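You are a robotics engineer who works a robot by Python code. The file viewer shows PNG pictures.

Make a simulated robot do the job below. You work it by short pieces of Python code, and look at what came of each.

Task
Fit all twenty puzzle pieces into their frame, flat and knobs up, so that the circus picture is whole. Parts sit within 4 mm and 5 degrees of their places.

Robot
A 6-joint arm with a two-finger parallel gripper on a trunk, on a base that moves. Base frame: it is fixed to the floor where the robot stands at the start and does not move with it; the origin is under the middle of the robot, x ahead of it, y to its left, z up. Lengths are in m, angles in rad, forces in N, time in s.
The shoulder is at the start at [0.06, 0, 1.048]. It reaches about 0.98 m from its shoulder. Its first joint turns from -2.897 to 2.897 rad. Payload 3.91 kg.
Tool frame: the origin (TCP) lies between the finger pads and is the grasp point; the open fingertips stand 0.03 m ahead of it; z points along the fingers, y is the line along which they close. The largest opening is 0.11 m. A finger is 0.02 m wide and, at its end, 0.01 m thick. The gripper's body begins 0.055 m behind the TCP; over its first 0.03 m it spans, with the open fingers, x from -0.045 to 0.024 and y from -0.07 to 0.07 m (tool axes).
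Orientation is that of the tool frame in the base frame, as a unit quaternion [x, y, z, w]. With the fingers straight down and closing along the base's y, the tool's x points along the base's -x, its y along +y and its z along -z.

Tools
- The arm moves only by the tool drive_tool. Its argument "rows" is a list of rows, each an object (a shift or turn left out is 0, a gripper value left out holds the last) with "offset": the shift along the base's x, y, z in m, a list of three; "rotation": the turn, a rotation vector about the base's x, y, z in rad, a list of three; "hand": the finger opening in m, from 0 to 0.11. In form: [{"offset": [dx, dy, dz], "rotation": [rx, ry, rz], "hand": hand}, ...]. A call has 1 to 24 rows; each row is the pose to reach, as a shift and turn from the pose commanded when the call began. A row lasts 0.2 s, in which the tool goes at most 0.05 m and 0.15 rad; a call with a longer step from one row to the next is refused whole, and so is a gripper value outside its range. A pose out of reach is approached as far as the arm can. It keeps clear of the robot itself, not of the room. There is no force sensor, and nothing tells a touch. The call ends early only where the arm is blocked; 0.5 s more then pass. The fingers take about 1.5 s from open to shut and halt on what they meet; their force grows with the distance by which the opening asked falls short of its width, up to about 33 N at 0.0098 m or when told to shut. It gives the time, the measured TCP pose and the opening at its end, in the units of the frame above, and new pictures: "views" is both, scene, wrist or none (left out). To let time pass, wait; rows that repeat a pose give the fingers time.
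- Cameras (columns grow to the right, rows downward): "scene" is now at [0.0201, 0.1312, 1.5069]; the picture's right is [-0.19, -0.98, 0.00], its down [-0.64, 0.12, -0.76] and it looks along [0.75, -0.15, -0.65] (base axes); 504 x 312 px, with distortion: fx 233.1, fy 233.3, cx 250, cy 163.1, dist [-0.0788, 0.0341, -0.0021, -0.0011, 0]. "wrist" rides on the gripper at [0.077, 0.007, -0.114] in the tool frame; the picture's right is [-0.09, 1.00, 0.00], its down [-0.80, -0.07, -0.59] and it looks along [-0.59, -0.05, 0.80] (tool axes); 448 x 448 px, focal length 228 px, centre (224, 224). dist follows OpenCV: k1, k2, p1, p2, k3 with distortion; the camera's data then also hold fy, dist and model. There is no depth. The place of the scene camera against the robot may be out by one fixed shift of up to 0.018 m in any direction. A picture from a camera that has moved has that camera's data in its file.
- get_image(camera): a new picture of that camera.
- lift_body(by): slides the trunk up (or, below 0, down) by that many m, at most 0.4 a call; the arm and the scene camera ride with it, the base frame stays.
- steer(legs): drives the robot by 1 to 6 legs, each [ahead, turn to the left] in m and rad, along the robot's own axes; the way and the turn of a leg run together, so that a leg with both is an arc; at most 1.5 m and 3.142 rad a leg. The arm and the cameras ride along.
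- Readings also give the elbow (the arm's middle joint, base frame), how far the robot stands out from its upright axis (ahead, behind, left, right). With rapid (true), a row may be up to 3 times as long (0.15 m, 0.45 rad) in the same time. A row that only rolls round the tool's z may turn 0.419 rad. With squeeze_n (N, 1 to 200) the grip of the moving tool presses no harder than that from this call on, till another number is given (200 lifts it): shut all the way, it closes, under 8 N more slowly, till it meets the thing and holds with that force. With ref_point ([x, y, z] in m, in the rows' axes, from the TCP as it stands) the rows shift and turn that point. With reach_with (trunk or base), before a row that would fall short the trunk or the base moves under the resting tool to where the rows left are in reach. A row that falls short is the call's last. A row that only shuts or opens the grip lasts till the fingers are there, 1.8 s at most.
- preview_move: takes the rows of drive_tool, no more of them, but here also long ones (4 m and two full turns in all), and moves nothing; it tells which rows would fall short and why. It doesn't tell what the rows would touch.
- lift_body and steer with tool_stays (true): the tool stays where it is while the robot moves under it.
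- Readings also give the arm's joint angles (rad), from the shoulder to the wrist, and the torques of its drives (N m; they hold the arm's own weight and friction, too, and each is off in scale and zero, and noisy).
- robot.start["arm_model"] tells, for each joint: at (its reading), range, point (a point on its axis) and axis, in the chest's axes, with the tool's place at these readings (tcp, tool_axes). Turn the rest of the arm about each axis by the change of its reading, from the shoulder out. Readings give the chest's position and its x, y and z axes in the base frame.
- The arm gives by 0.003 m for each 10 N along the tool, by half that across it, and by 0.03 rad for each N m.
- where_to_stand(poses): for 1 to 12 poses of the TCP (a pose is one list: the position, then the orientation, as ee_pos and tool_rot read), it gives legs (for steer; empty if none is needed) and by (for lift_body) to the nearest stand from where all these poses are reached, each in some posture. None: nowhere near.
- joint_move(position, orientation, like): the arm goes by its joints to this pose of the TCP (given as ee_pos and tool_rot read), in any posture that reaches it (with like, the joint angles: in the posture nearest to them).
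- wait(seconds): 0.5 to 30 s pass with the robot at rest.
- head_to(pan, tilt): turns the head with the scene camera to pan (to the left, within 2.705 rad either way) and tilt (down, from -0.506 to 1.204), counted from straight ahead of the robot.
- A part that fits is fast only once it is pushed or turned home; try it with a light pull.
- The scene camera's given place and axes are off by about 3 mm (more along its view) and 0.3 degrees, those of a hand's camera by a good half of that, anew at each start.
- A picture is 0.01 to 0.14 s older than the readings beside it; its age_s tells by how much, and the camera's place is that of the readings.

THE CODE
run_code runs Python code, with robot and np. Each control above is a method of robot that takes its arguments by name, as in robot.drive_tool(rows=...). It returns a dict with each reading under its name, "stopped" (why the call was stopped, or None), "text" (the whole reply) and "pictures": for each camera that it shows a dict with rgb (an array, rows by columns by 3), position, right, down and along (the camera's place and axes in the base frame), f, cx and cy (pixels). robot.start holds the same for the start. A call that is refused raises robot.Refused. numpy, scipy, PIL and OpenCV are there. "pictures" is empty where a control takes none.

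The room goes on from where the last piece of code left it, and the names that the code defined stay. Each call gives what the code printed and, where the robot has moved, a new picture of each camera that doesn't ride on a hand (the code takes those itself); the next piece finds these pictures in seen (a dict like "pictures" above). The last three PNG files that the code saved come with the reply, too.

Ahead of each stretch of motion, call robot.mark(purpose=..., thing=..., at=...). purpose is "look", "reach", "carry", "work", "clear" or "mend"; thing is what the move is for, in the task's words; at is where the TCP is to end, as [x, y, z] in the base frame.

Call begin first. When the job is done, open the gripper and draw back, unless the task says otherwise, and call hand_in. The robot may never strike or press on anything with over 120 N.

Request:
begin()

```text
The code runs in /workdir/runs/start0.
time: 0.0
ee_pos: [0.3779, -0.3013, 1.1149]
tool_rot: [0.0, 1.0, 0.0, 0.0]
width: 0.1099
joint angles: [0.757, 0.124, 0.0, 1.876, 0.0, 1.141, -0.757]
joint torques: [1.39, -13.93, -0.12, -6.73, -0.06, 0.03, 0.09]
elbow: [0.1203, -0.0609, 1.4423]
trunk travel left (down, up): [-0.473, 0.137]
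robot x, y, heading: [-0.0, 0.0044, 0.0]
stands out: [0.435, 0.26, 0.263, 0.372]
chest position: [-0.0011, 0.0002, 1.0471]
chest axes: [[1.0, 0.0, -0.0001], [0.0, 1.0, 0.0], [0.0001, 0.0, 1.0]]
head pan, tilt: [-0.192, 0.707]
at 0 s; pictures: scene
```

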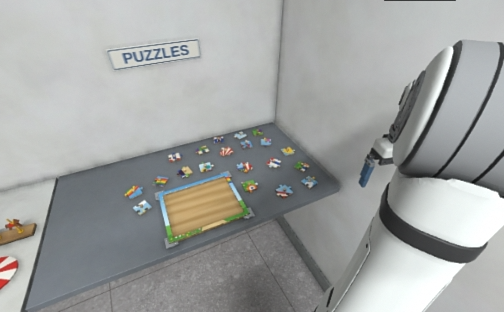

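```python
import numpy as np, cv2, json
from PIL import Image
s=robot.start
for k,v in s.items():
    if k not in('pictures',): print(k, v)
print(s['pictures'].keys())
p=robot.get_image(camera='scene')
print(p.keys())
pic=p['pictures']['scene']
print({k:v for k,v in pic.items() if k!='rgb'})
Image.fromarray(pic['rgb']).resize((1512,936),Image.LANCZOS).save('a.png')
w=robot.get_image(camera='wrist')['pictures']['wrist']
print({k:v for k,v in w.items() if k!='rgb'})
Image.fromarray(w['rgb']).resize((896,896),Image.LANCZOS).save('b.png')
print([x for x in dir(robot) if not x.startswith('_')])
```

```text
stopped None
text time: 0.0
ee_pos: [0.3779, -0.3013, 1.1149]
tool_rot: [0.0, 1.0, 0.0, 0.0]
width: 0.1099
joint angles: [0.757, 0.124, 0.0, 1.876, 0.0, 1.141, -0.757]
joint torques: [1.39, -13.93, -0.12, -6.73, -0.06, 0.03, 0.09]
elbow: [0.1203, -0.0609, 1.4423]
trunk travel left (down, up): [-0.473, 0.137]
robot x, y, heading: [-0.0, 0.0044, 0.0]
stands out: [0.435, 0.26, 0.263, 0.372]
chest position: [-0.0011, 0.0002, 1.0471]
chest axes: [[1.0, 0.0, -0.0001], [0.0, 1.0, 0.0], [0.0001, 0.0, 1.0]]
head pan, tilt: [-0.192, 0.707]
time 0.0
ee_pos [0.3779, -0.3013, 1.1149]
tool_rot [0.0, 1.0, 0.0, 0.0]
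width 0.1099
joint angles [0.757, 0.124, 0.0, 1.876, 0.0, 1.141, -0.757]
joint torques [1.39, -13.93, -0.12, -6.73, -0.06, 0.03, 0.09]
elbow [0.1203, -0.0609, 1.4423]
trunk travel left (down, up) [-0.473, 0.137]
robot x, y, heading [-0.0, 0.0044, 0.0]
stands out [0.435, 0.26, 0.263, 0.372]
chest position [-0.0011, 0.0002, 1.0471]
chest axes [[1.0, 0.0, -0.0001], [0.0, 1.0, 0.0], [0.0001, 0.0, 1.0]]
head pan, tilt [-0.192, 0.707]
arm_model {'at': [0.7573, 0.12392, 0.0, 1.87623, -0.00017, 1.14145, -0.75712], 'range': [[-2.86234, 2.86234], [-1.46608, 2.05949], [0.0, 0.0], [0.03491, 2.56563], [-2.86234, 2.86234], [-2.00713, 2.00713], [-3.00197, 3.00197]], 'point': [[0.0599, 0.0, -0.1598], [0.0599, 0.0, 0.0002], [0.0707, -0.0102, 0.1192], [0.1231, -0.0597, 0.3924], [0.2128, -0.1445, 0.3775], [0.379, -0.3016, 0.2728], [0.379, -0.3016, 0.2028]], 'axis': [[0.0001, 0.0, -1.0], [0.6869, 0.7267, 0.0], [0.0, 0.0, 0.0], [0.6869, 0.7267, 0.0], [0.6608, -0.6246, -0.4163], [0.6869, 0.7268, -0.0001], [-0.0001, -0.0001, -1.0]], 'slides': [False, False, False, False, False, False, False], 'tcp': [0.379, -0.3016, 0.0678], 'tool_axes': [[-1.0, 0.0001, 0.0001], [0.0001, 1.0, -0.0001], [-0.0001, -0.0001, -1.0]]}
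dict_keys(['scene', 'wrist'])
dict_keys(['stopped', 'text', 'taken', 'pictures'])
{'position': array([0.0201, 0.1312, 1.5069]), 'right': array([-0.1909, -0.9816,  0.    ]), 'down': array([-0.6377,  0.124 , -0.7602]), 'along': array([ 0.7462, -0.1451, -0.6497]), 'f': 233.1, 'cx': 250.0, 'cy': 163.1, 'fy': 233.3, 'dist': array([-0.0788,  0.0341, -0.0021, -0.0011,  0.    ]), 'model': 'radial', 'age_s': 0.105}
{'position': array([ 0.3023, -0.296 ,  1.2274]), 'right': array([8.860e-02, 9.961e-01, 5.000e-04]), 'down': array([ 0.8015, -0.0716,  0.5937]), 'along': array([ 0.5914, -0.0522, -0.8047]), 'f': 228.4, 'cx': 224.0, 'cy': 224.0, 'age_s': 0.094}
['Refused', 'start']
at 0 s; pictures: a.png, b.png
```

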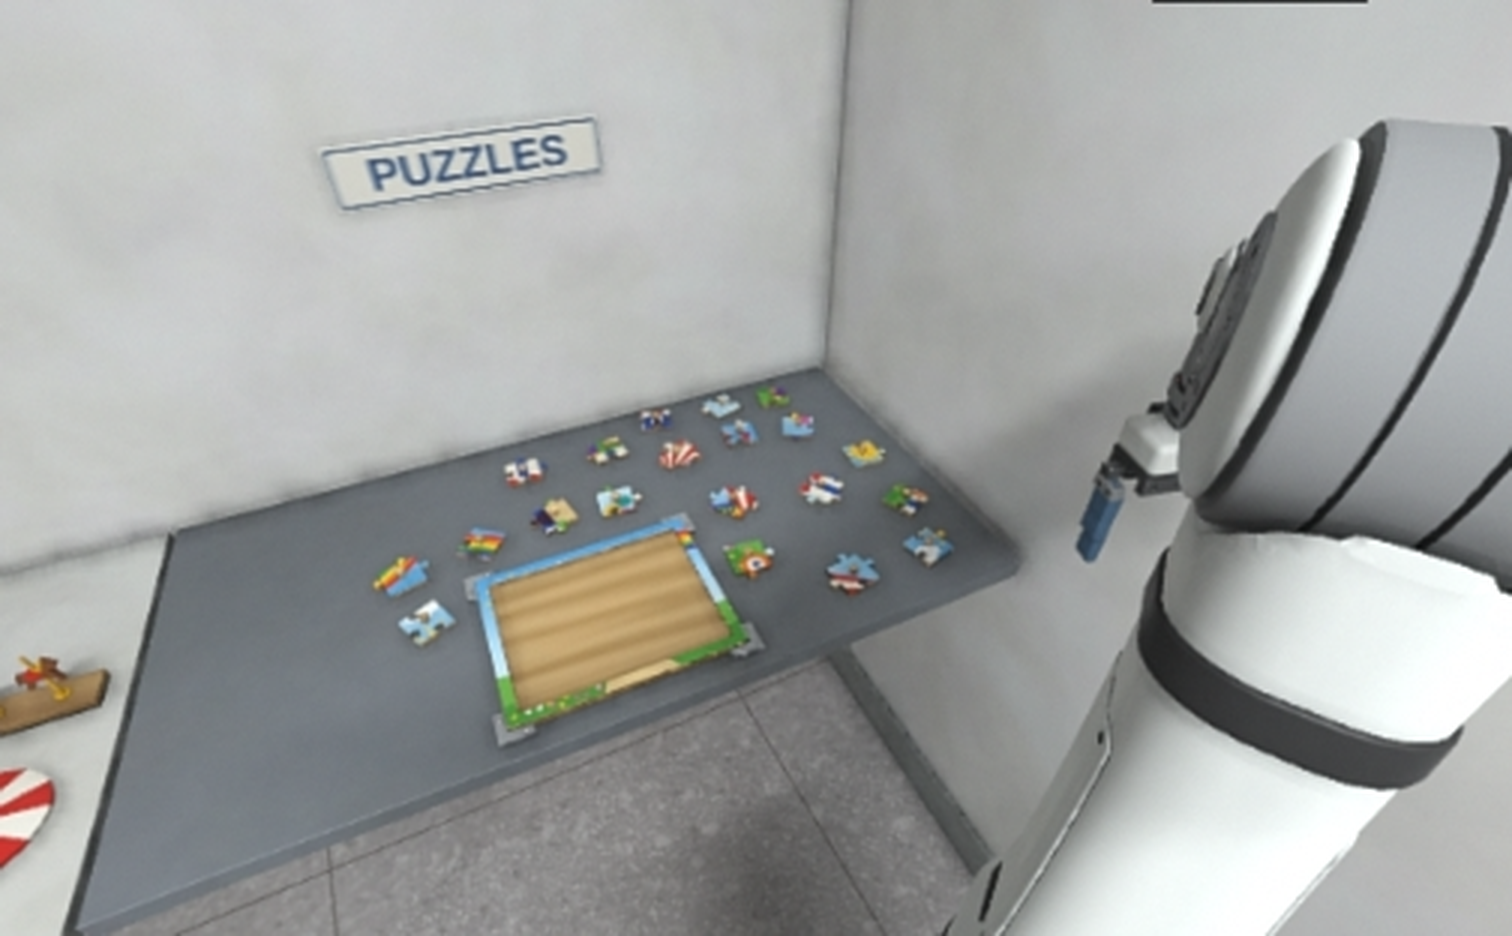

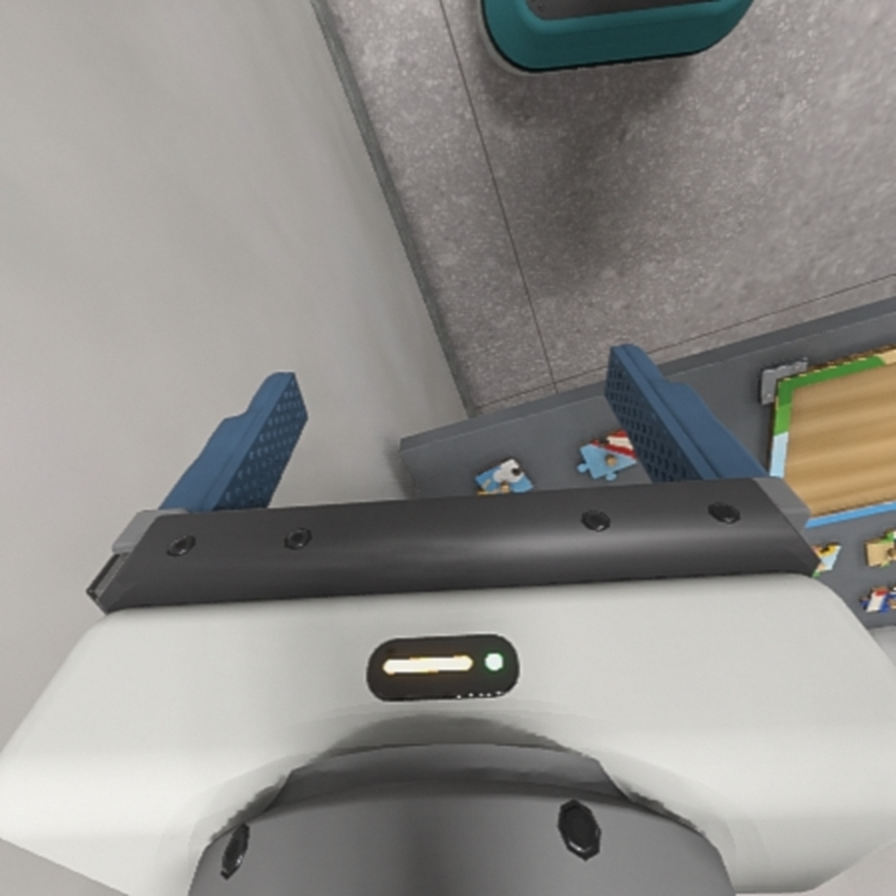

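```python
from scipy.spatial.transform import Rotation as Rot
def ray(pic,uv):
    uv=np.atleast_2d(np.array(uv,float))
    K=np.array([[pic['f'],0,pic['cx']],[0,pic.get('fy',pic['f']),pic['cy']],[0,0,1]])
    if 'dist' in pic:
        n=cv2.undistortPoints(uv.reshape(-1,1,2),K,np.array(pic['dist'])).reshape(-1,2)
    else:
        n=(uv-[K[0,2],K[1,2]])/[K[0,0],K[1,1]]
    d=n[:,:1]*pic['right']+n[:,1:]*pic['down']+pic['along']
    return d/np.linalg.norm(d,axis=1,keepdims=True)
def proj(pic,P):
    P=np.atleast_2d(P)-pic['position']
    x=P@pic['right'];y=P@pic['down'];z=P@pic['along']
    x=x/z;y=y/z
    if 'dist' in pic:
        k1,k2,p1,p2,k3=pic['dist'];r2=x*x+y*y
        c=1+k1*r2+k2*r2**2+k3*r2**3
        x,y=x*c+2*p1*x*y+p2*(r2+2*x*x), y*c+p1*(r2+2*y*y)+2*p2*x*y
    return np.stack([pic['f']*x+pic['cx'],pic.get('fy',pic['f'])*y+pic['cy']],1)
def onz(pic,uv,z):
    d=ray(pic,uv);t=(z-pic['position'][2])/d[:,2]
    return pic['position']+d*t[:,None]
def tri(obs):
    A=np.zeros((3,3));b=np.zeros(3)
    for p,uv in obs:
        d=ray(p,uv)[0];M=np.eye(3)-np.outer(d,d);A+=M;b+=M@p['position']
    X=np.linalg.solve(A,b)
    return X,[np.round(proj(p,X)[0]-uv,2) for p,uv in obs]
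S0=pic;W0=w
for a,b in [((1020,557),(402,452)),((742,640),(783,382)),((852,572),(610,455)),((928,545),(505,480))]:
    print(tri([(S0,np.array(a)/3-.33),(W0,np.array(b)/2-.25)]))
```

```text
(array([ 0.62465581, -0.38033497,  0.78952431]), [array([0.02, 0.07]), array([0.02, 0.1 ])])
(array([0.56224726, 0.03831284, 0.79174973]), [array([-0.25, -0.87]), array([-0.32, -1.58])])
(array([ 0.64614475, -0.13323297,  0.79198319]), [array([-0.14, -0.54]), array([-0.16, -0.98])])
(array([ 0.6759969 , -0.25843058,  0.79059604]), [array([-0.1, -0.4]), array([-0.1 , -0.74])])
at 0 s; pictures: none, as the robot has not moved
```

```python
def ortho(pic,x0,x1,y0,y1,z,res,interp=cv2.INTER_CUBIC,img=None):
    # up = +x, left = +y
    xs=np.arange(x1,x0,-res);ys=np.arange(y1,y0,-res)
    X,Y=np.meshgrid(xs,ys,indexing='ij')
    uv=proj(pic,np.stack([X.ravel(),Y.ravel(),np.full(X.size,z)],1)).reshape(X.shape+(2,)).astype(np.float32)
    return cv2.remap(pic['rgb'] if img is None else img,uv[...,0],uv[...,1],interp)
ims=[robot.get_image(camera='scene')['pictures']['scene']['rgb'].astype(float) for i in range(8)]
print(np.std(ims,0).mean())
S0['rgb']=np.mean(ims,0).round().astype(np.uint8)
o=ortho(S0,0.3,1.4,-0.5,0.9,0.79,0.001)
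for x in np.arange(0.4,1.4,0.1): cv2.line(o,(0,int((1.4-x)*1000)),(20,int((1.4-x)*1000)),(255,0,0));cv2.putText(o,'%.1f'%x,(22,int((1.4-x)*1000)),0,0.5,(255,0,0))
for y in np.arange(-0.4,0.9,0.1): cv2.line(o,(int((0.9-y)*1000),0),(int((0.9-y)*1000),20),(255,0,0));cv2.putText(o,'%.1f'%y,(int((0.9-y)*1000),32),0,0.5,(255,0,0))
Image.fromarray(o).save('a.png')
```

```text
0.7199432400479412
at 0 s; pictures: a.png
```

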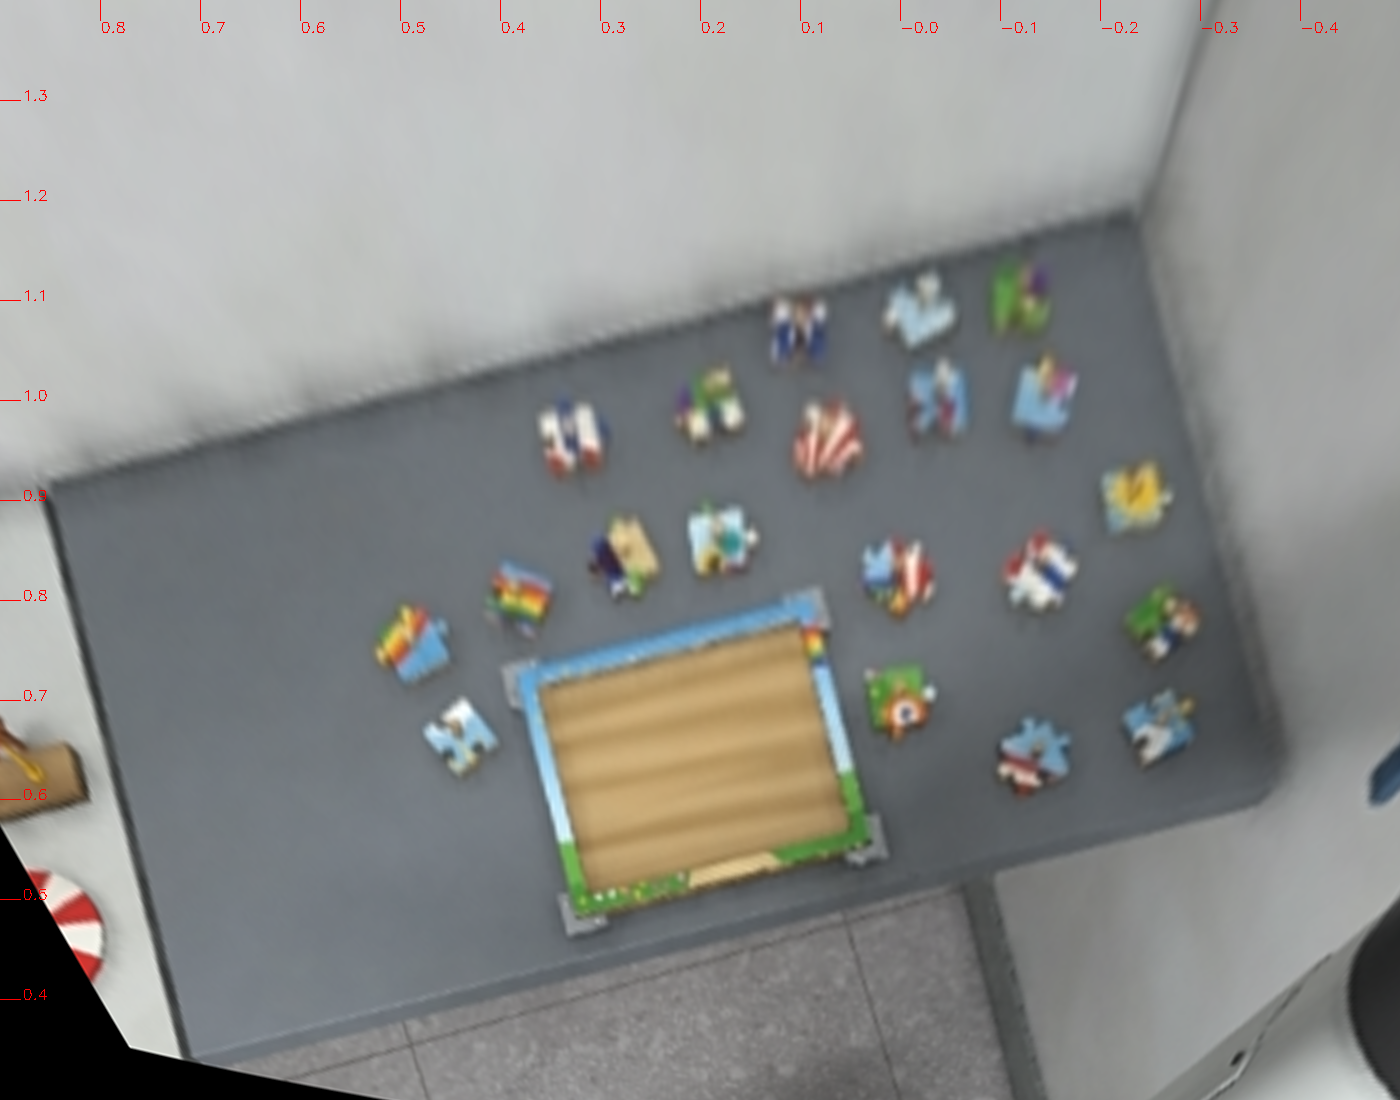

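```python
import time
px=[(410,645),(460,737),(520,597),(625,557),(572,437),(720,540),(710,405),(800,328),(828,440),(920,312),(938,400),(1020,298),(1045,398),(898,575),(1040,573),(1135,497),(1162,622),(1158,727),(1035,755),(898,700)]
P0=np.array([(1.4-b/1000,0.9-a/1000) for a,b in px])
th=np.radians(13.5);U=np.array([np.cos(th),np.sin(th)]);V=np.array([-np.sin(th),np.cos(th)])
for i,p in enumerate(P0): print(i,p.round(3),round(p@U,3),round(p@V,3))
def quat(yaw): return (Rot.from_euler('z',yaw)*Rot.from_quat([0,1,0,0])).as_quat()
poses=[[*P0[i],0.83,*quat(th)] for i in (0,1,4,7,9,11,15,16,17)]+[[0.54,0.28,0.83,*quat(th)],[0.59,0.09,0.83,*quat(th)],[*P0[11],0.9,*quat(th)]]
r=robot.where_to_stand(poses=[[float(x) for x in p] for p in poses]);print(r)
```

```text
0 [0.755 0.49 ] 0.849 0.3
1 [0.663 0.44 ] 0.747 0.273
2 [0.803 0.38 ] 0.87 0.182
3 [0.843 0.275] 0.884 0.071
4 [0.963 0.328] 1.013 0.094
5 [0.86 0.18] 0.878 -0.026
6 [0.995 0.19 ] 1.012 -0.048
7 [1.072 0.1  ] 1.066 -0.153
8 [0.96  0.072] 0.95 -0.154
9 [ 1.088 -0.02 ] 1.053 -0.273
10 [ 1.    -0.038] 0.963 -0.27
11 [ 1.102 -0.12 ] 1.044 -0.374
12 [ 1.002 -0.145] 0.94 -0.375
13 [0.825 0.002] 0.803 -0.191
14 [ 0.827 -0.14 ] 0.771 -0.329
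15 [ 0.903 -0.235] 0.823 -0.439
16 [ 0.778 -0.262] 0.695 -0.436
17 [ 0.673 -0.258] 0.594 -0.408
18 [ 0.645 -0.135] 0.596 -0.282
19 [0.7   0.002] 0.681 -0.161
{'stopped': None, 'text': 'legs: [[0.0, -0.141], [0.5303, 0.0], [0.0, 0.403]]\nby: -0.3', 'legs': [[0.0, -0.141], [0.5303, 0.0], [0.0, 0.403]], 'by': -0.3, 'pictures': {}}
at 0 s; pictures: scene
```

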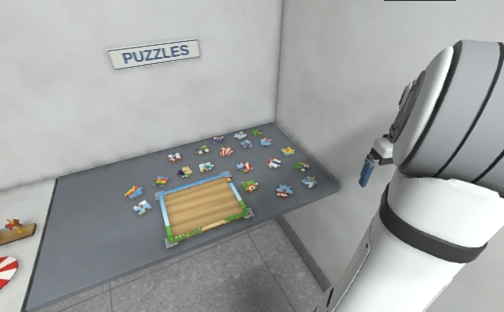

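```python
AM=s['arm_model']
def fk(q,chest=None,axes=None,full=False):
    T=np.eye(4);pts=[]
    for i in range(7):
        ax=np.array(AM['axis'][i],float);p=np.array(AM['point'][i])
        pts.append(T[:3,:3]@p+T[:3,3])
        if np.linalg.norm(ax)<.5: continue
        R=Rot.from_rotvec(ax/np.linalg.norm(ax)*(q[i]-AM['at'][i])).as_matrix()
        M=np.eye(4);M[:3,:3]=R;M[:3,3]=p-R@p;T=T@M
    p=T[:3,:3]@AM['tcp']+T[:3,3];R=T[:3,:3]@np.array(AM['tool_axes']).T
    return (p,R,np.array(pts)) if full else (p,R)
print(fk(s['joint angles']))
p0=np.array(s['ee_pos'])
for r_ in (0.2,0.25,0.3,0.6,0.65,0.7,0.74,0.77,0.8):
    t=np.array([0.06+r_,0,0.83])
    r=robot.preview_move(rows=[{'offset':(t-p0).tolist()}]);print(r_,r['text'])
```

```text
(array([ 0.37923749, -0.30159955,  0.06784591]), array([[-9.99999912e-01, -9.11841313e-06,  4.42329978e-04],
       [-9.30521265e-06,  9.99999930e-01, -3.99719134e-04],
       [-4.42316294e-04, -3.99713207e-04, -9.99999832e-01]]))
0.2 would fall short: row 1 (row 1: joint 3 at its end (1 is at the shoulder); short by 0.169 m and 0.0 rad; no clear posture reaches the last pose from here; it does with the base -0.1 m ahead and 0.0 to the left; it does with the tool turned by [0.0, 0.524, 0.0] rad about the base axes; with reach_with the robot looks for a place from which the rows are in reach)
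0.25 would fall short: row 1 (row 1: joint 3 at its end (1 is at the shoulder); short by 0.118 m and 0.0 rad; the last pose is in reach with the trunk moved by -0.2 m; with reach_with the robot looks for a place from which the rows are in reach)
0.3 every row is in reach
0.6 every row is in reach
0.65 every row is in reach
0.7 every row is in reach
0.74 every row is in reach
0.77 every row is in reach
0.8 would fall short: row 1 (row 1: the arm is stretched; short by 0.037 m and 0.0 rad; no clear posture reaches the last pose from here; it does with the base 0.1 m ahead and 0.0 to the left; it does with the tool turned by [0.0, -0.524, 0.0] rad about the base axes; with reach_with the robot looks for a place from which the rows are in reach)
at 0 s; pictures: scene
```

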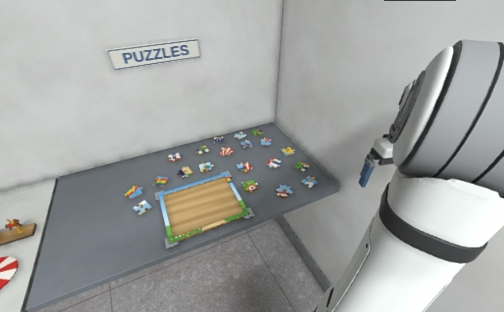

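```python
q=np.array(s['joint angles']);q[3]=2.5656
p,R,pts=fk(q,full=True);print('min wrist dist',np.linalg.norm(pts[5]-pts[1]))
for a in (0.035,0.2,0.4,0.6):
    q[3]=a;p,R,pts=fk(q,full=True);print(a,np.linalg.norm(pts[5]-pts[1]))
robot.mark(purpose='look',thing='table edge and puzzle frame',at=list(s['ee_pos']))
r=robot.head_to(pan=-0.2,tilt=1.1);print(r['text'])
S1=r['pictures']['scene'];print({k:v for k,v in S1.items() if k!='rgb'})
Image.fromarray(S1['rgb']).resize((1512,936),Image.LANCZOS).save('a.png')
```

```text
min wrist dist 0.29261641741496475
0.035 0.7711070311681543
0.2 0.7736120753379127
0.4 0.7696049022185609
0.6 0.7579197926521284
time: 1.3
ee_pos: [0.3779, -0.3013, 1.1149]
tool_rot: [0.0, 1.0, 0.0, 0.0]
width: 0.1099
joint angles: [0.757, 0.124, 0.0, 1.876, 0.0, 1.141, -0.757]
joint torques: [1.15, -14.16, 0.86, -6.71, -0.05, -0.03, 0.06]
elbow: [0.1203, -0.0609, 1.4423]
trunk travel left (down, up): [-0.473, 0.137]
robot x, y, heading: [-0.0, 0.0044, 0.0]
stands out: [0.435, 0.26, 0.263, 0.372]
chest position: [-0.0011, 0.0002, 1.0471]
chest axes: [[1.0, 0.0, -0.0001], [0.0, 1.0, 0.0], [0.0001, 0.0, 1.0]]
head pan, tilt: [-0.199, 1.098]
{'position': array([-0.0064,  0.1359,  1.4732]), 'right': array([-0.1979, -0.9802,  0.    ]), 'down': array([-0.8729,  0.1762, -0.4549]), 'along': array([ 0.4459, -0.09  , -0.8905]), 'f': 233.1, 'cx': 250.0, 'cy': 163.1, 'fy': 233.3, 'dist': array([-0.0788,  0.0341, -0.0021, -0.0011,  0.    ]), 'model': 'radial', 'age_s': 0.1}
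at 1 s; pictures: scene, a.png
```

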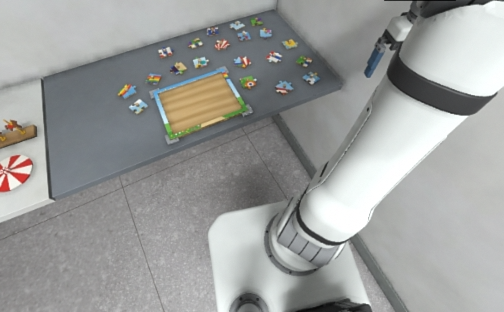

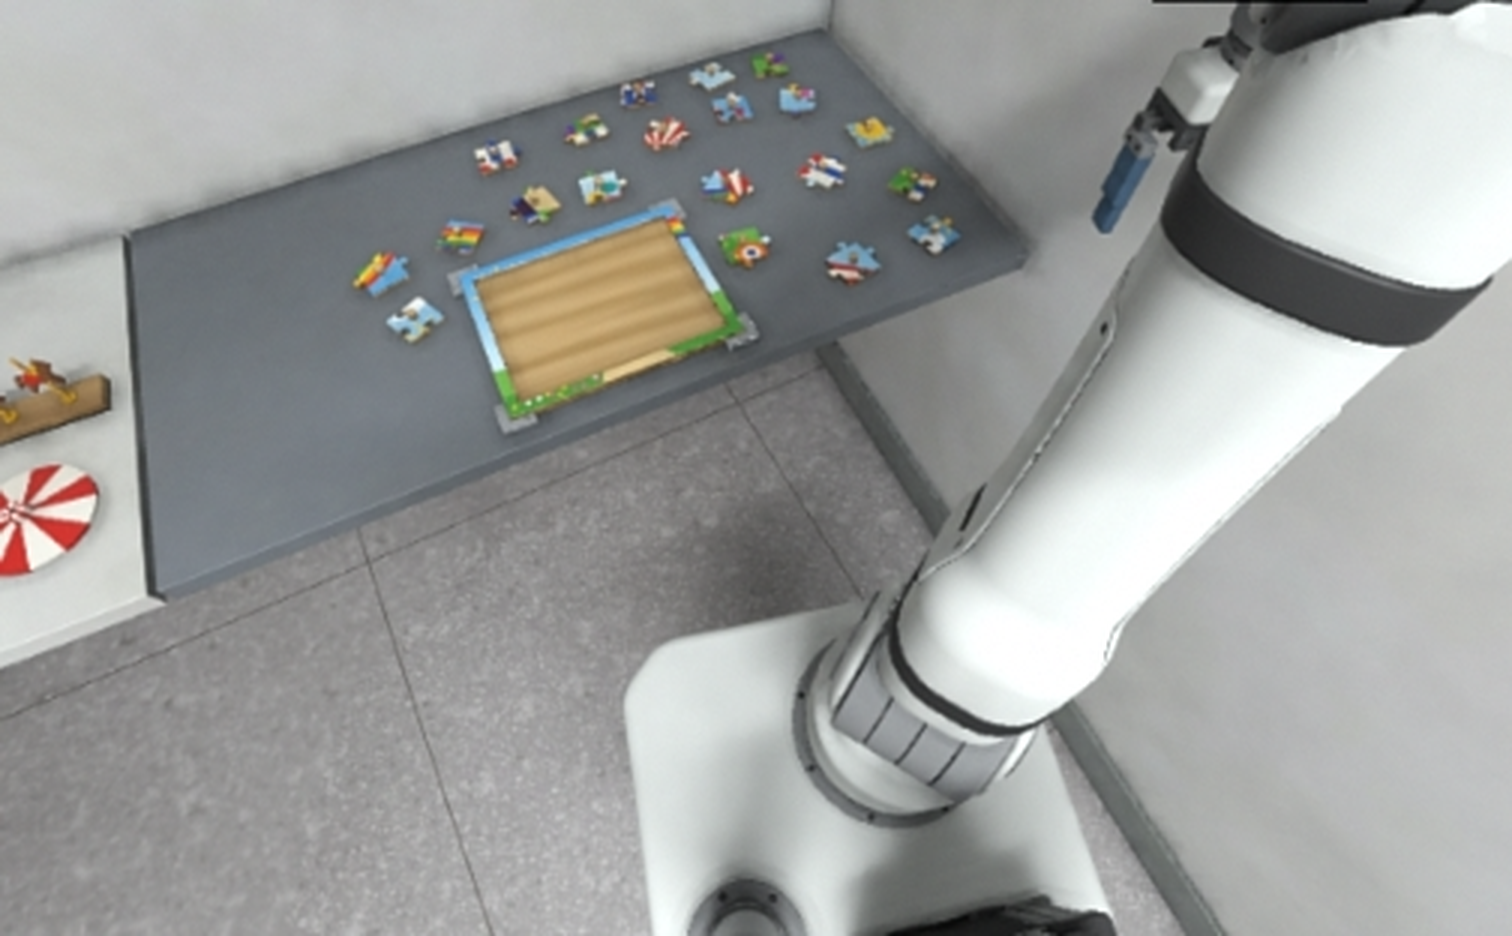

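```python
for z in (0.887,0.82):
    print(z,onz(S1,np.array([(665,645),(625,700),(850,602),(650,930),(1050,730),(1110,920),(900,825),(795,700)])/3-.33,z).round(3))
T=onz(S1,np.array([(158,583),(1025,250),(822,28),(132,232)])/3-.33,0.782)
print(T,T[:,:2]@U,T[:,:2]@V)
F=onz(S1,np.array([(478,283),(667,220),(730,325),(522,402)])/3-.33,0.795)
print(F,F[:,:2]@U,F[:,:2]@V)
# skirting on the floor
F=onz(S1,np.array([(815,350),(1205,930)])/3-.33,0.0)
print(F,F[:,:2]@U,F[:,:2]@V)
print(onz(W0,np.array([(520,72),(700,58),(485,20),(750,10)])/2-.25,0.2))
```

```text
0.887 [[ 0.157  0.177  0.887]
 [ 0.118  0.217  0.887]
 [ 0.163  0.013  0.887]
 [-0.052  0.22   0.887]
 [ 0.023 -0.12   0.887]
 [-0.116 -0.113  0.887]
 [-0.019  0.021  0.887]
 [ 0.09   0.079  0.887]]
0.82 [[ 0.176  0.182  0.82 ]
 [ 0.132  0.226  0.82 ]
 [ 0.182 -0.001  0.82 ]
 [-0.057  0.229  0.82 ]
 [ 0.026 -0.149  0.82 ]
 [-0.129 -0.142  0.82 ]
 [-0.021  0.008  0.82 ]
 [ 0.101  0.073  0.82 ]]
[[ 0.35479392  0.71503374  0.782     ]
 [ 0.62824954 -0.37744617  0.782     ]
 [ 1.20073651 -0.23478973  0.782     ]
 [ 0.92205319  0.85582178  0.782     ]] [0.51191225 0.5227779  1.11274949 1.09636442] [ 0.61245231 -0.51367924 -0.50860884  0.61692632]
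[[0.70098695 0.35665463 0.795     ]
 [0.76405565 0.09793604 0.795     ]
 [0.56419887 0.04729056 0.795     ]
 [0.500134   0.30780383 0.795     ]] [0.764878   0.76580745 0.55964977 0.55817063] [ 0.18315808 -0.08313519 -0.0857257   0.18254523]
[[ 1.10556752 -0.26133891  0.        ]
 [-0.33627097 -0.65869975  0.        ]] [ 1.01401225 -0.48075018] [-0.51220771 -0.56199892]
[[ 0.2583618  -0.16679511  0.2       ]
 [ 0.26706823  0.14052678  0.2       ]
 [ 0.18657577 -0.22465115  0.2       ]
 [ 0.21295381  0.20786247  0.2       ]]
at 1 s; pictures: none, as the robot has not moved
```

```python
import pickle
from scipy.spatial.transform import Slerp
R0=Rot.from_quat([0,1,0,0])
def Rtool(yaw,tilt=0.0):
    # tilt>0: fingers point outward (away from camera side)
    return Rot.from_euler('z',yaw)*Rot.from_euler('y',-tilt)*R0
ST={'p':np.array(s['ee_pos']),'R':Rot.from_quat(s['tool_rot']),'hand':0.11,'last':s}
LOG=[]
def rows_from(poses,hands=None):
    rows=[]
    for i,(p,R) in enumerate(poses):
        row={'offset':[float(x) for x in p-ST['p']],'rotation':[float(x) for x in (R*ST['R'].inv()).as_rotvec()]}
        if hands is not None and hands[i] is not None: row['hand']=float(hands[i])
        rows.append(row)
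    return rows
def run(poses,hands=None,views=None,**kw):
    rows=rows_from(poses,hands)
    if views: kw['views']=views
    r=robot.drive_tool(rows=rows,**kw)
    ST['p']=np.array(poses[-1][0],float);ST['R']=poses[-1][1];ST['last']=r
    if r['stopped']: print('STOPPED',r['stopped'])
    LOG.append({k:v for k,v in r.items() if k not in('pictures',)}|{'cmdp':ST['p'].copy(),'cmdq':ST['R'].as_quat()})
    return r
def ease(n):
    t=np.arange(1,n+1)/n
    # trapezoid
    a=min(0.3,2.0/n) if n>2 else 0
    if a==0: return t
    v=1/(1-a)
    return np.where(t<a,v*t*t/(2*a),np.where(t>1-a,1-v*(1-t)**2/(2*a),v*(t-a/2)))
def line(p1,R1,vmax=0.045,wmax=0.135,p0=None,Ra=None):
    p0=ST['p'] if p0 is None else p0;Ra=ST['R'] if Ra is None else Ra
    p1=np.array(p1,float);rv=(R1*Ra.inv()).as_rotvec()
    for n in range(1,60):
        e=ease(n);st=np.diff(np.r_[0,e]).max()
        if st*np.linalg.norm(p1-p0)<=vmax and st*np.linalg.norm(rv)<=wmax: break
    return [(p0+(p1-p0)*x,Rot.from_rotvec(rv*x)*Ra) for x in e]
def rep(r):
    dp=np.array(r['ee_pos'])-ST['p'];dr=(Rot.from_quat(r['tool_rot'])*ST['R'].inv()).as_rotvec()
    print('t',r['time'],'pos',r['ee_pos'],'err mm',(dp*1000).round(1),'rot err deg',np.degrees(dr).round(2),'w',r['width'],'q',r['joint angles'],'tau',r['joint torques'],'chest',r['chest position'])
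def grab(n=4,cam='wrist'):
    ps=[robot.get_image(camera=cam)['pictures'][cam] for i in range(n)]
    p=dict(ps[-1]);p['rgbf']=np.mean([x['rgb'].astype(np.float32) for x in ps],0);p['rgb']=p['rgbf'].round().astype(np.uint8)
    p['ee_pos']=np.array(ST['last']['ee_pos']);p['tool_rot']=np.array(ST['last']['tool_rot']);p['q']=np.array(ST['last']['joint angles']);p['width']=ST['last']['width']
    return p
def show(img,name='a.png',k=2):
    Image.fromarray(img).resize((int(img.shape[1]*k),int(img.shape[0]*k)),Image.LANCZOS).save(name)
tgt=np.array([0.62,0.29,0.94])
ps=line(tgt,Rtool(0));print(len(ps))
print(robot.preview_move(rows=rows_from(ps))['text'])
robot.mark(purpose='look',thing='puzzle frame',at=tgt.tolist())
r=run(ps,[0.032]*len(ps));rep(r)
W1=grab();show(W1['rgb'],'a.png',2.5)
print({k:v for k,v in W1.items() if not k.startswith('rgb')})
```

```text
17
every row is in reach
t 5.2 pos [0.6209, 0.2883, 0.9414] err mm [ 0.9 -1.7  1.4] rot err deg [ 0.    0.11 -0.11] w 0.0325 q [-0.476, 0.749, 0.0, 1.396, 0.002, 0.998, 0.476] tau [1.45, -25.97, 0.37, -6.14, 0.06, -0.03, 0.07] chest [-0.0011, 0.0002, 1.0471]
{'position': array([0.5444, 0.2942, 1.0531]), 'right': array([8.990e-02, 9.959e-01, 3.000e-04]), 'down': array([ 0.8017, -0.0725,  0.5933]), 'along': array([ 0.591 , -0.0531, -0.805 ]), 'f': 228.4, 'cx': 224.0, 'cy': 224.0, 'age_s': 0.097, 'ee_pos': array([0.6209, 0.2883, 0.9414]), 'tool_rot': array([ 0.001,  1.   ,  0.   , -0.001]), 'q': array([-0.476,  0.749,  0.   ,  1.396,  0.002,  0.998,  0.476]), 'width': 0.0325}
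at 5 s; pictures: scene, a.png
```

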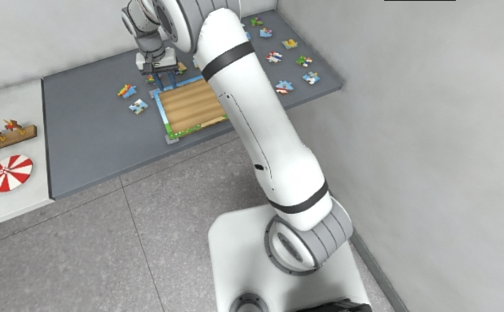

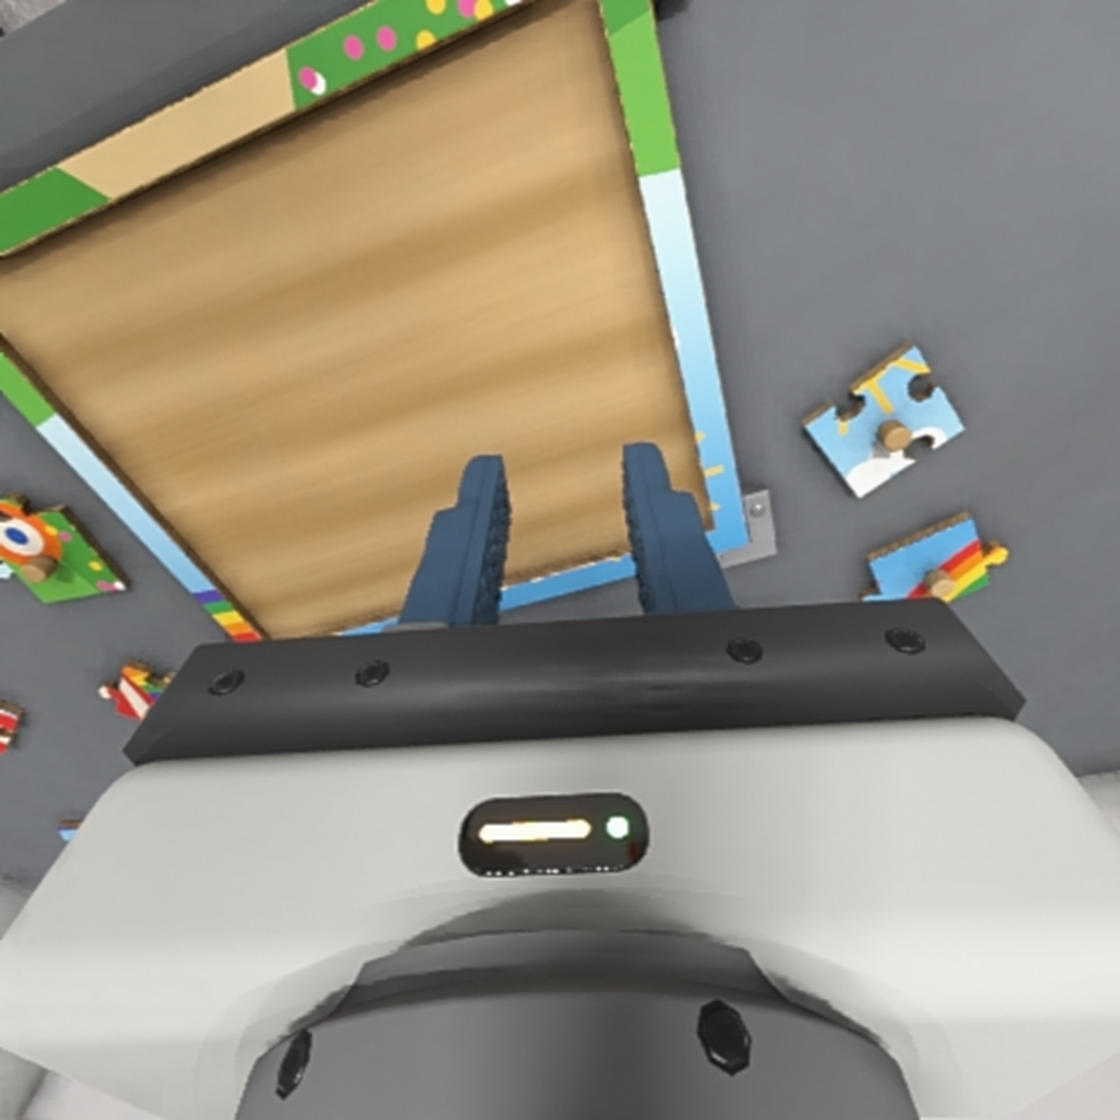

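```python
def crop(pic,u0,v0,u1,v1,k=8,key='rgb'):
    im=pic[key][v0:v1,u0:u1]
    return cv2.resize(im,None,fx=k,fy=k,interpolation=cv2.INTER_CUBIC)
Image.fromarray(crop(W1,310,128,420,248,9)).save('a.png')
o=ortho(W1,0.48,0.82,-0.05,0.55,0.79,0.0005)
Image.fromarray(o).save('b.png')
S1=grab(6,'scene')
o=ortho(S1,0.48,0.82,-0.05,0.55,0.79,0.0005)
Image.fromarray(o).save('c.png')
ims=[robot.get_image(camera='wrist')['pictures']['wrist']['rgb'].astype(float) for i in range(4)];print(np.std(ims,0).mean())
```

```text
5.8253060905052
at 5 s; pictures: a.png, b.png, c.png
```

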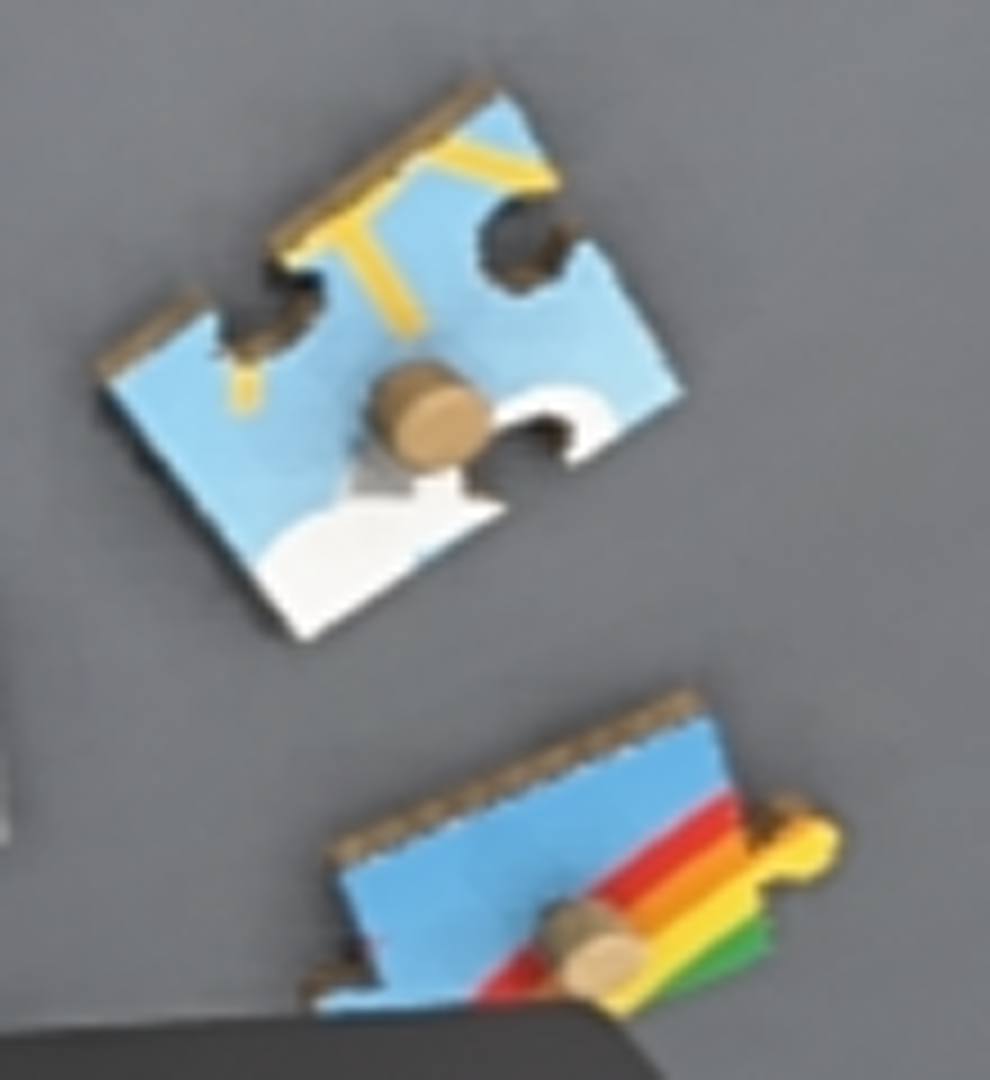

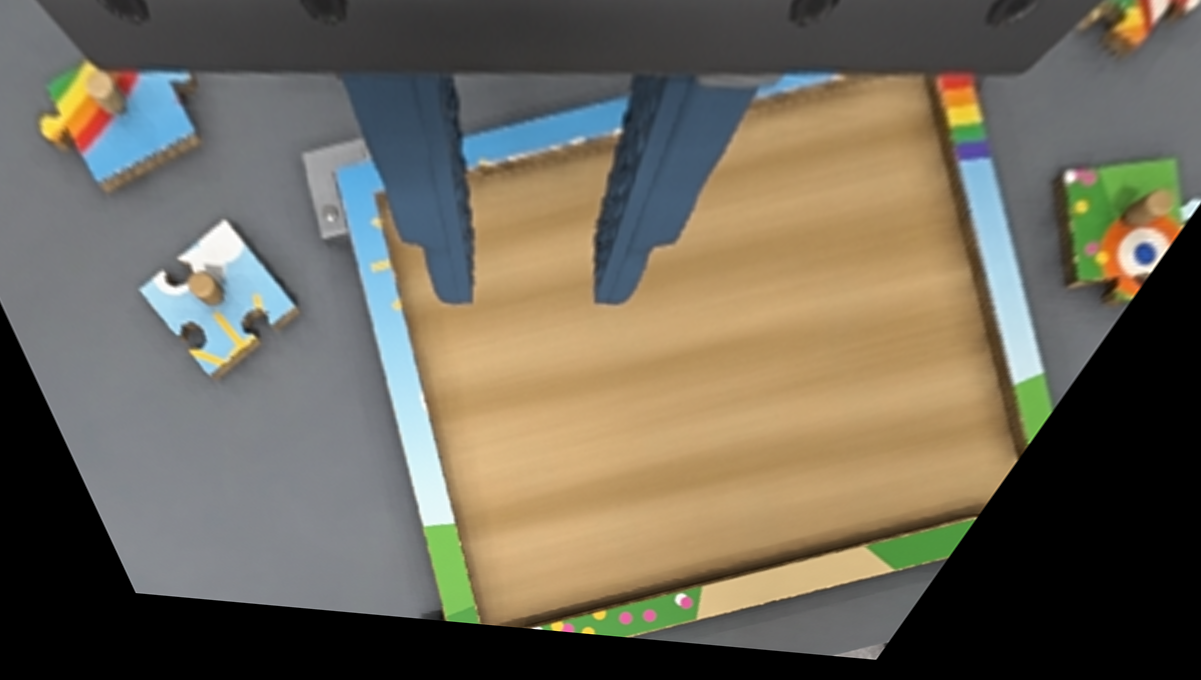

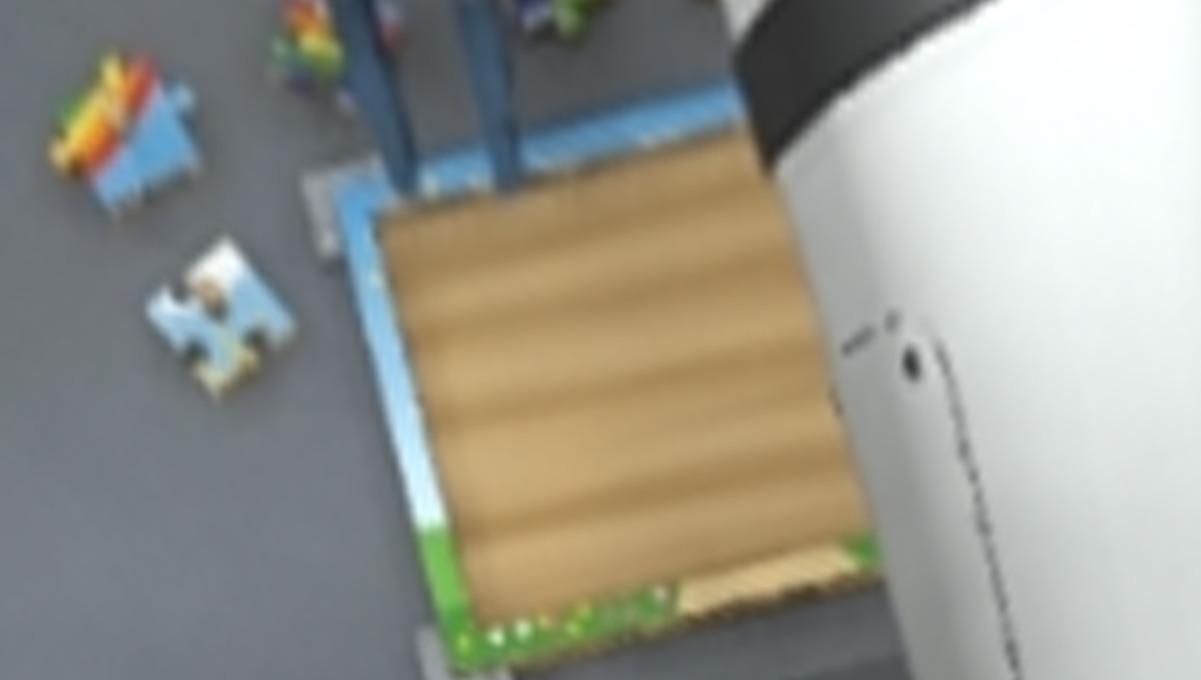

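```python
th=np.radians(14);U=np.array([np.cos(th),np.sin(th)]);V=np.array([-np.sin(th),np.cos(th)])
def uv2(u,v,z=None):
    p=u*U+v*V
    return p if z is None else np.r_[p,z]
robot.mark(purpose='reach',thing='puzzle pieces',at=uv2(0.275+0.62,-0.175+0.29,0.94).tolist())
r=robot.steer(legs=[[0,-0.524],[0.16,0],[0.1766,0.768]]);print(r['text'])
ST.update(p=np.array(r['ee_pos']),R=Rot.from_quat(r['tool_rot']),last=r)
c=np.array(r['chest position']);print(c[:2]@U,c[:2]@V)
W2=grab(10);show(W2['rgb'],'a.png',2.5)
S2=grab(6,'scene');show(S2['rgb'],'b.png',3)
```

```text
time: 10.8
ee_pos: [0.849, 0.2979, 0.9396]
tool_rot: [-0.117, 0.993, 0.001, 0.0]
width: 0.0325
joint angles: [-0.476, 0.749, 0.0, 1.4, 0.002, 0.993, 0.476]
joint torques: [0.67, -25.55, 0.68, -5.9, -0.07, -0.08, 0.12]
elbow: [0.5969, 0.0818, 1.3179]
trunk travel left (down, up): [-0.473, 0.137]
robot x, y, heading: [0.3149, -0.1293, 0.24]
stands out: [0.676, 0.26, 0.346, 0.263]
chest position: [0.3142, -0.1306, 1.0478]
chest axes: [[0.9717, 0.2362, 0.0001], [-0.2362, 0.9717, 0.0001], [-0.0001, -0.0001, 1.0]]
head pan, tilt: [-0.199, 1.098]
0.2732719176306015 -0.20273248144906073
at 11 s; pictures: scene, a.png, b.png
```

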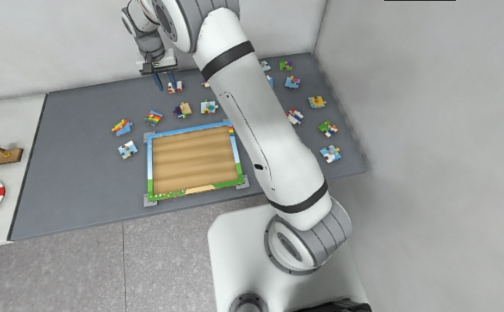

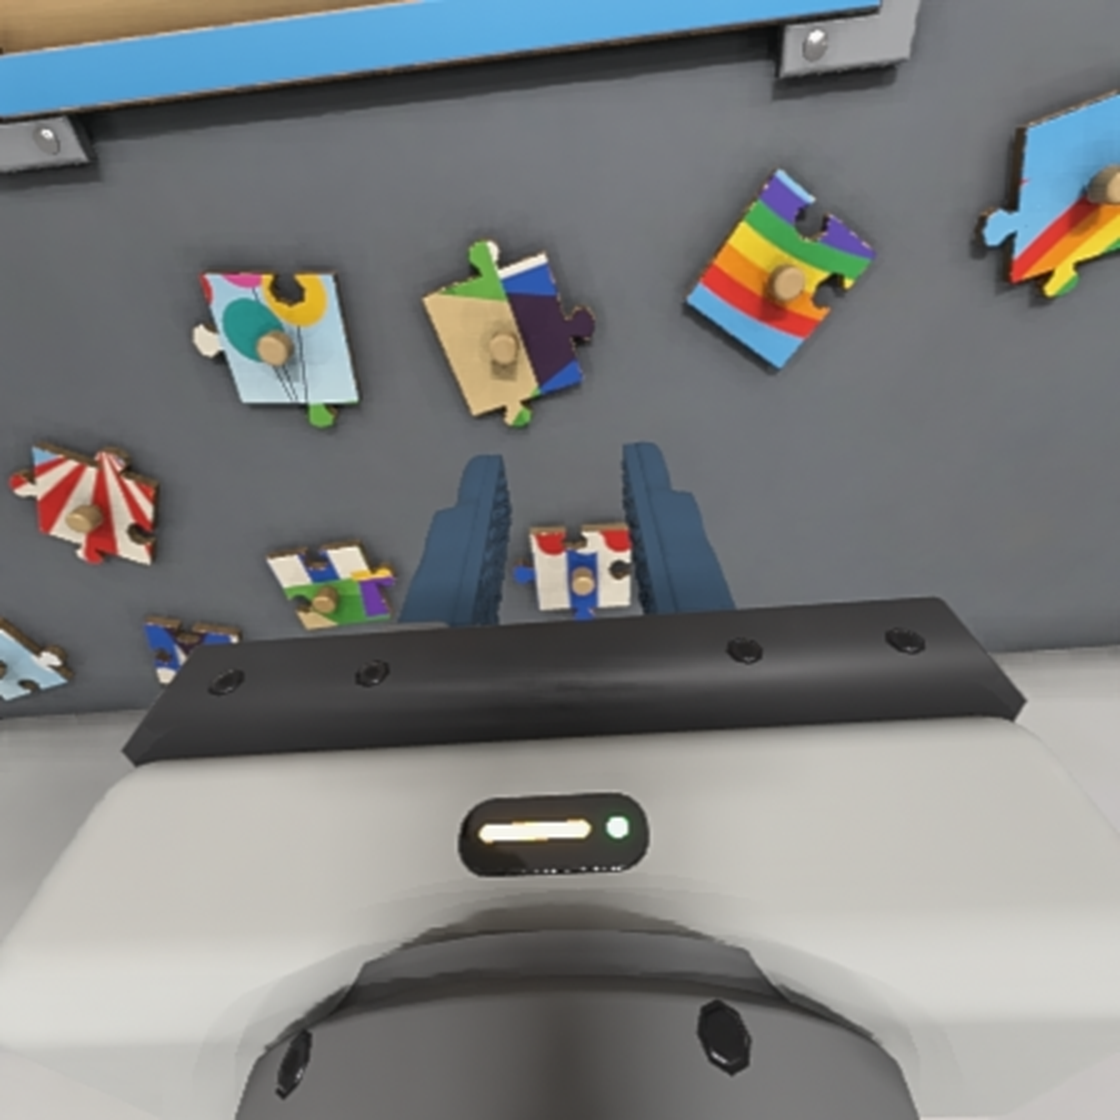

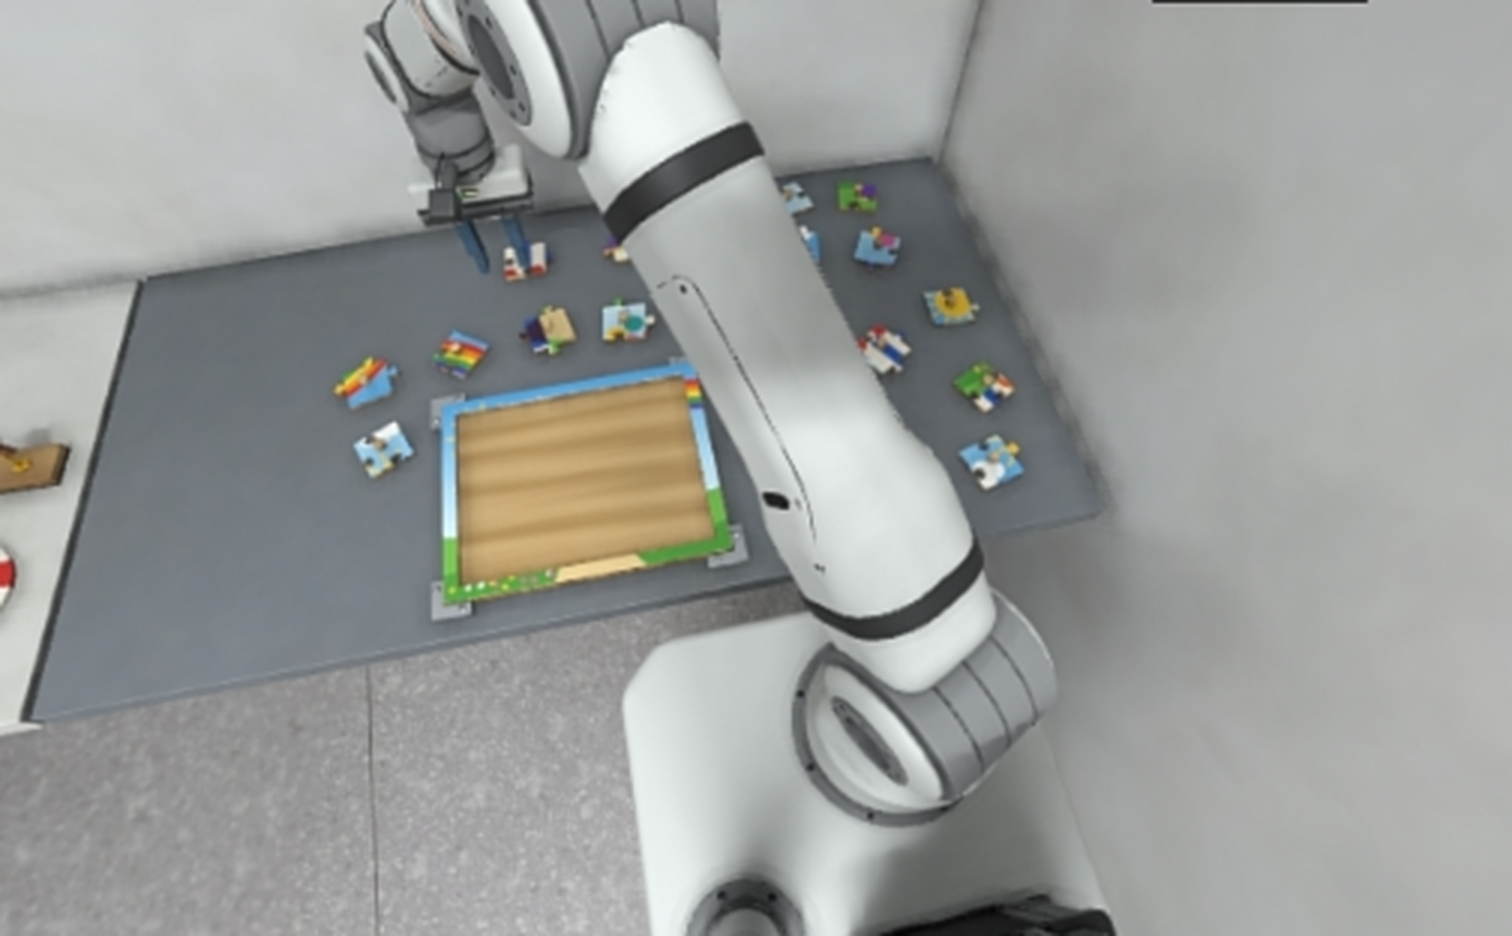

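```python
W={1:W1,2:W2}
YAW=th
for k,(u,v) in zip((3,4,5),((0.985,-0.215),(0.80,-0.30),(0.655,-0.27))):
    tgt=uv2(u,v,0.935)
    ps=line(tgt,Rtool(YAW))
    robot.mark(purpose='look',thing='puzzle pieces',at=tgt.tolist())
    r=run(ps);rep(r)
    W[k]=grab(12);W[k]['cmd']=(ST['p'].copy(),ST['R'])
    show(W[k]['rgb'][:280],'abc'[k-3]+'.png',3)
```

```text
t 12.9 pos [1.0082, 0.0298, 0.9349] err mm [ 0.4  0.1 -0.1] rot err deg [-0.14  0.21  0.25] w 0.0325 q [0.012, 0.808, 0.0, 1.299, -0.002, 1.038, -0.021] tau [0.46, -26.11, 0.48, -6.33, -0.14, -0.05, 0.15] chest [0.3145, -0.1305, 1.0478]
t 14.7 pos [0.8483, -0.0957, 0.9363] err mm [-0.5  1.9  1.3] rot err deg [-0.01  0.11  0.14] w 0.0325 q [0.195, 0.438, 0.0, 1.984, -0.003, 0.719, -0.202] tau [0.62, -18.69, 0.29, -5.2, -0.16, 0.06, 0.18] chest [0.3143, -0.1305, 1.0478]
t 16.1 pos [0.6998, -0.1038, 0.9354] err mm [-1.1 -0.3  0.4] rot err deg [-0.14  0.21  0.14] w 0.0325 q [0.197, 0.164, 0.0, 2.429, -0.007, 0.55, -0.201] tau [0.73, -11.15, 0.43, -4.52, -0.15, 0.11, 0.08] chest [0.3143, -0.1305, 1.0478]
at 16 s; pictures: scene, a.png, b.png, c.png
```

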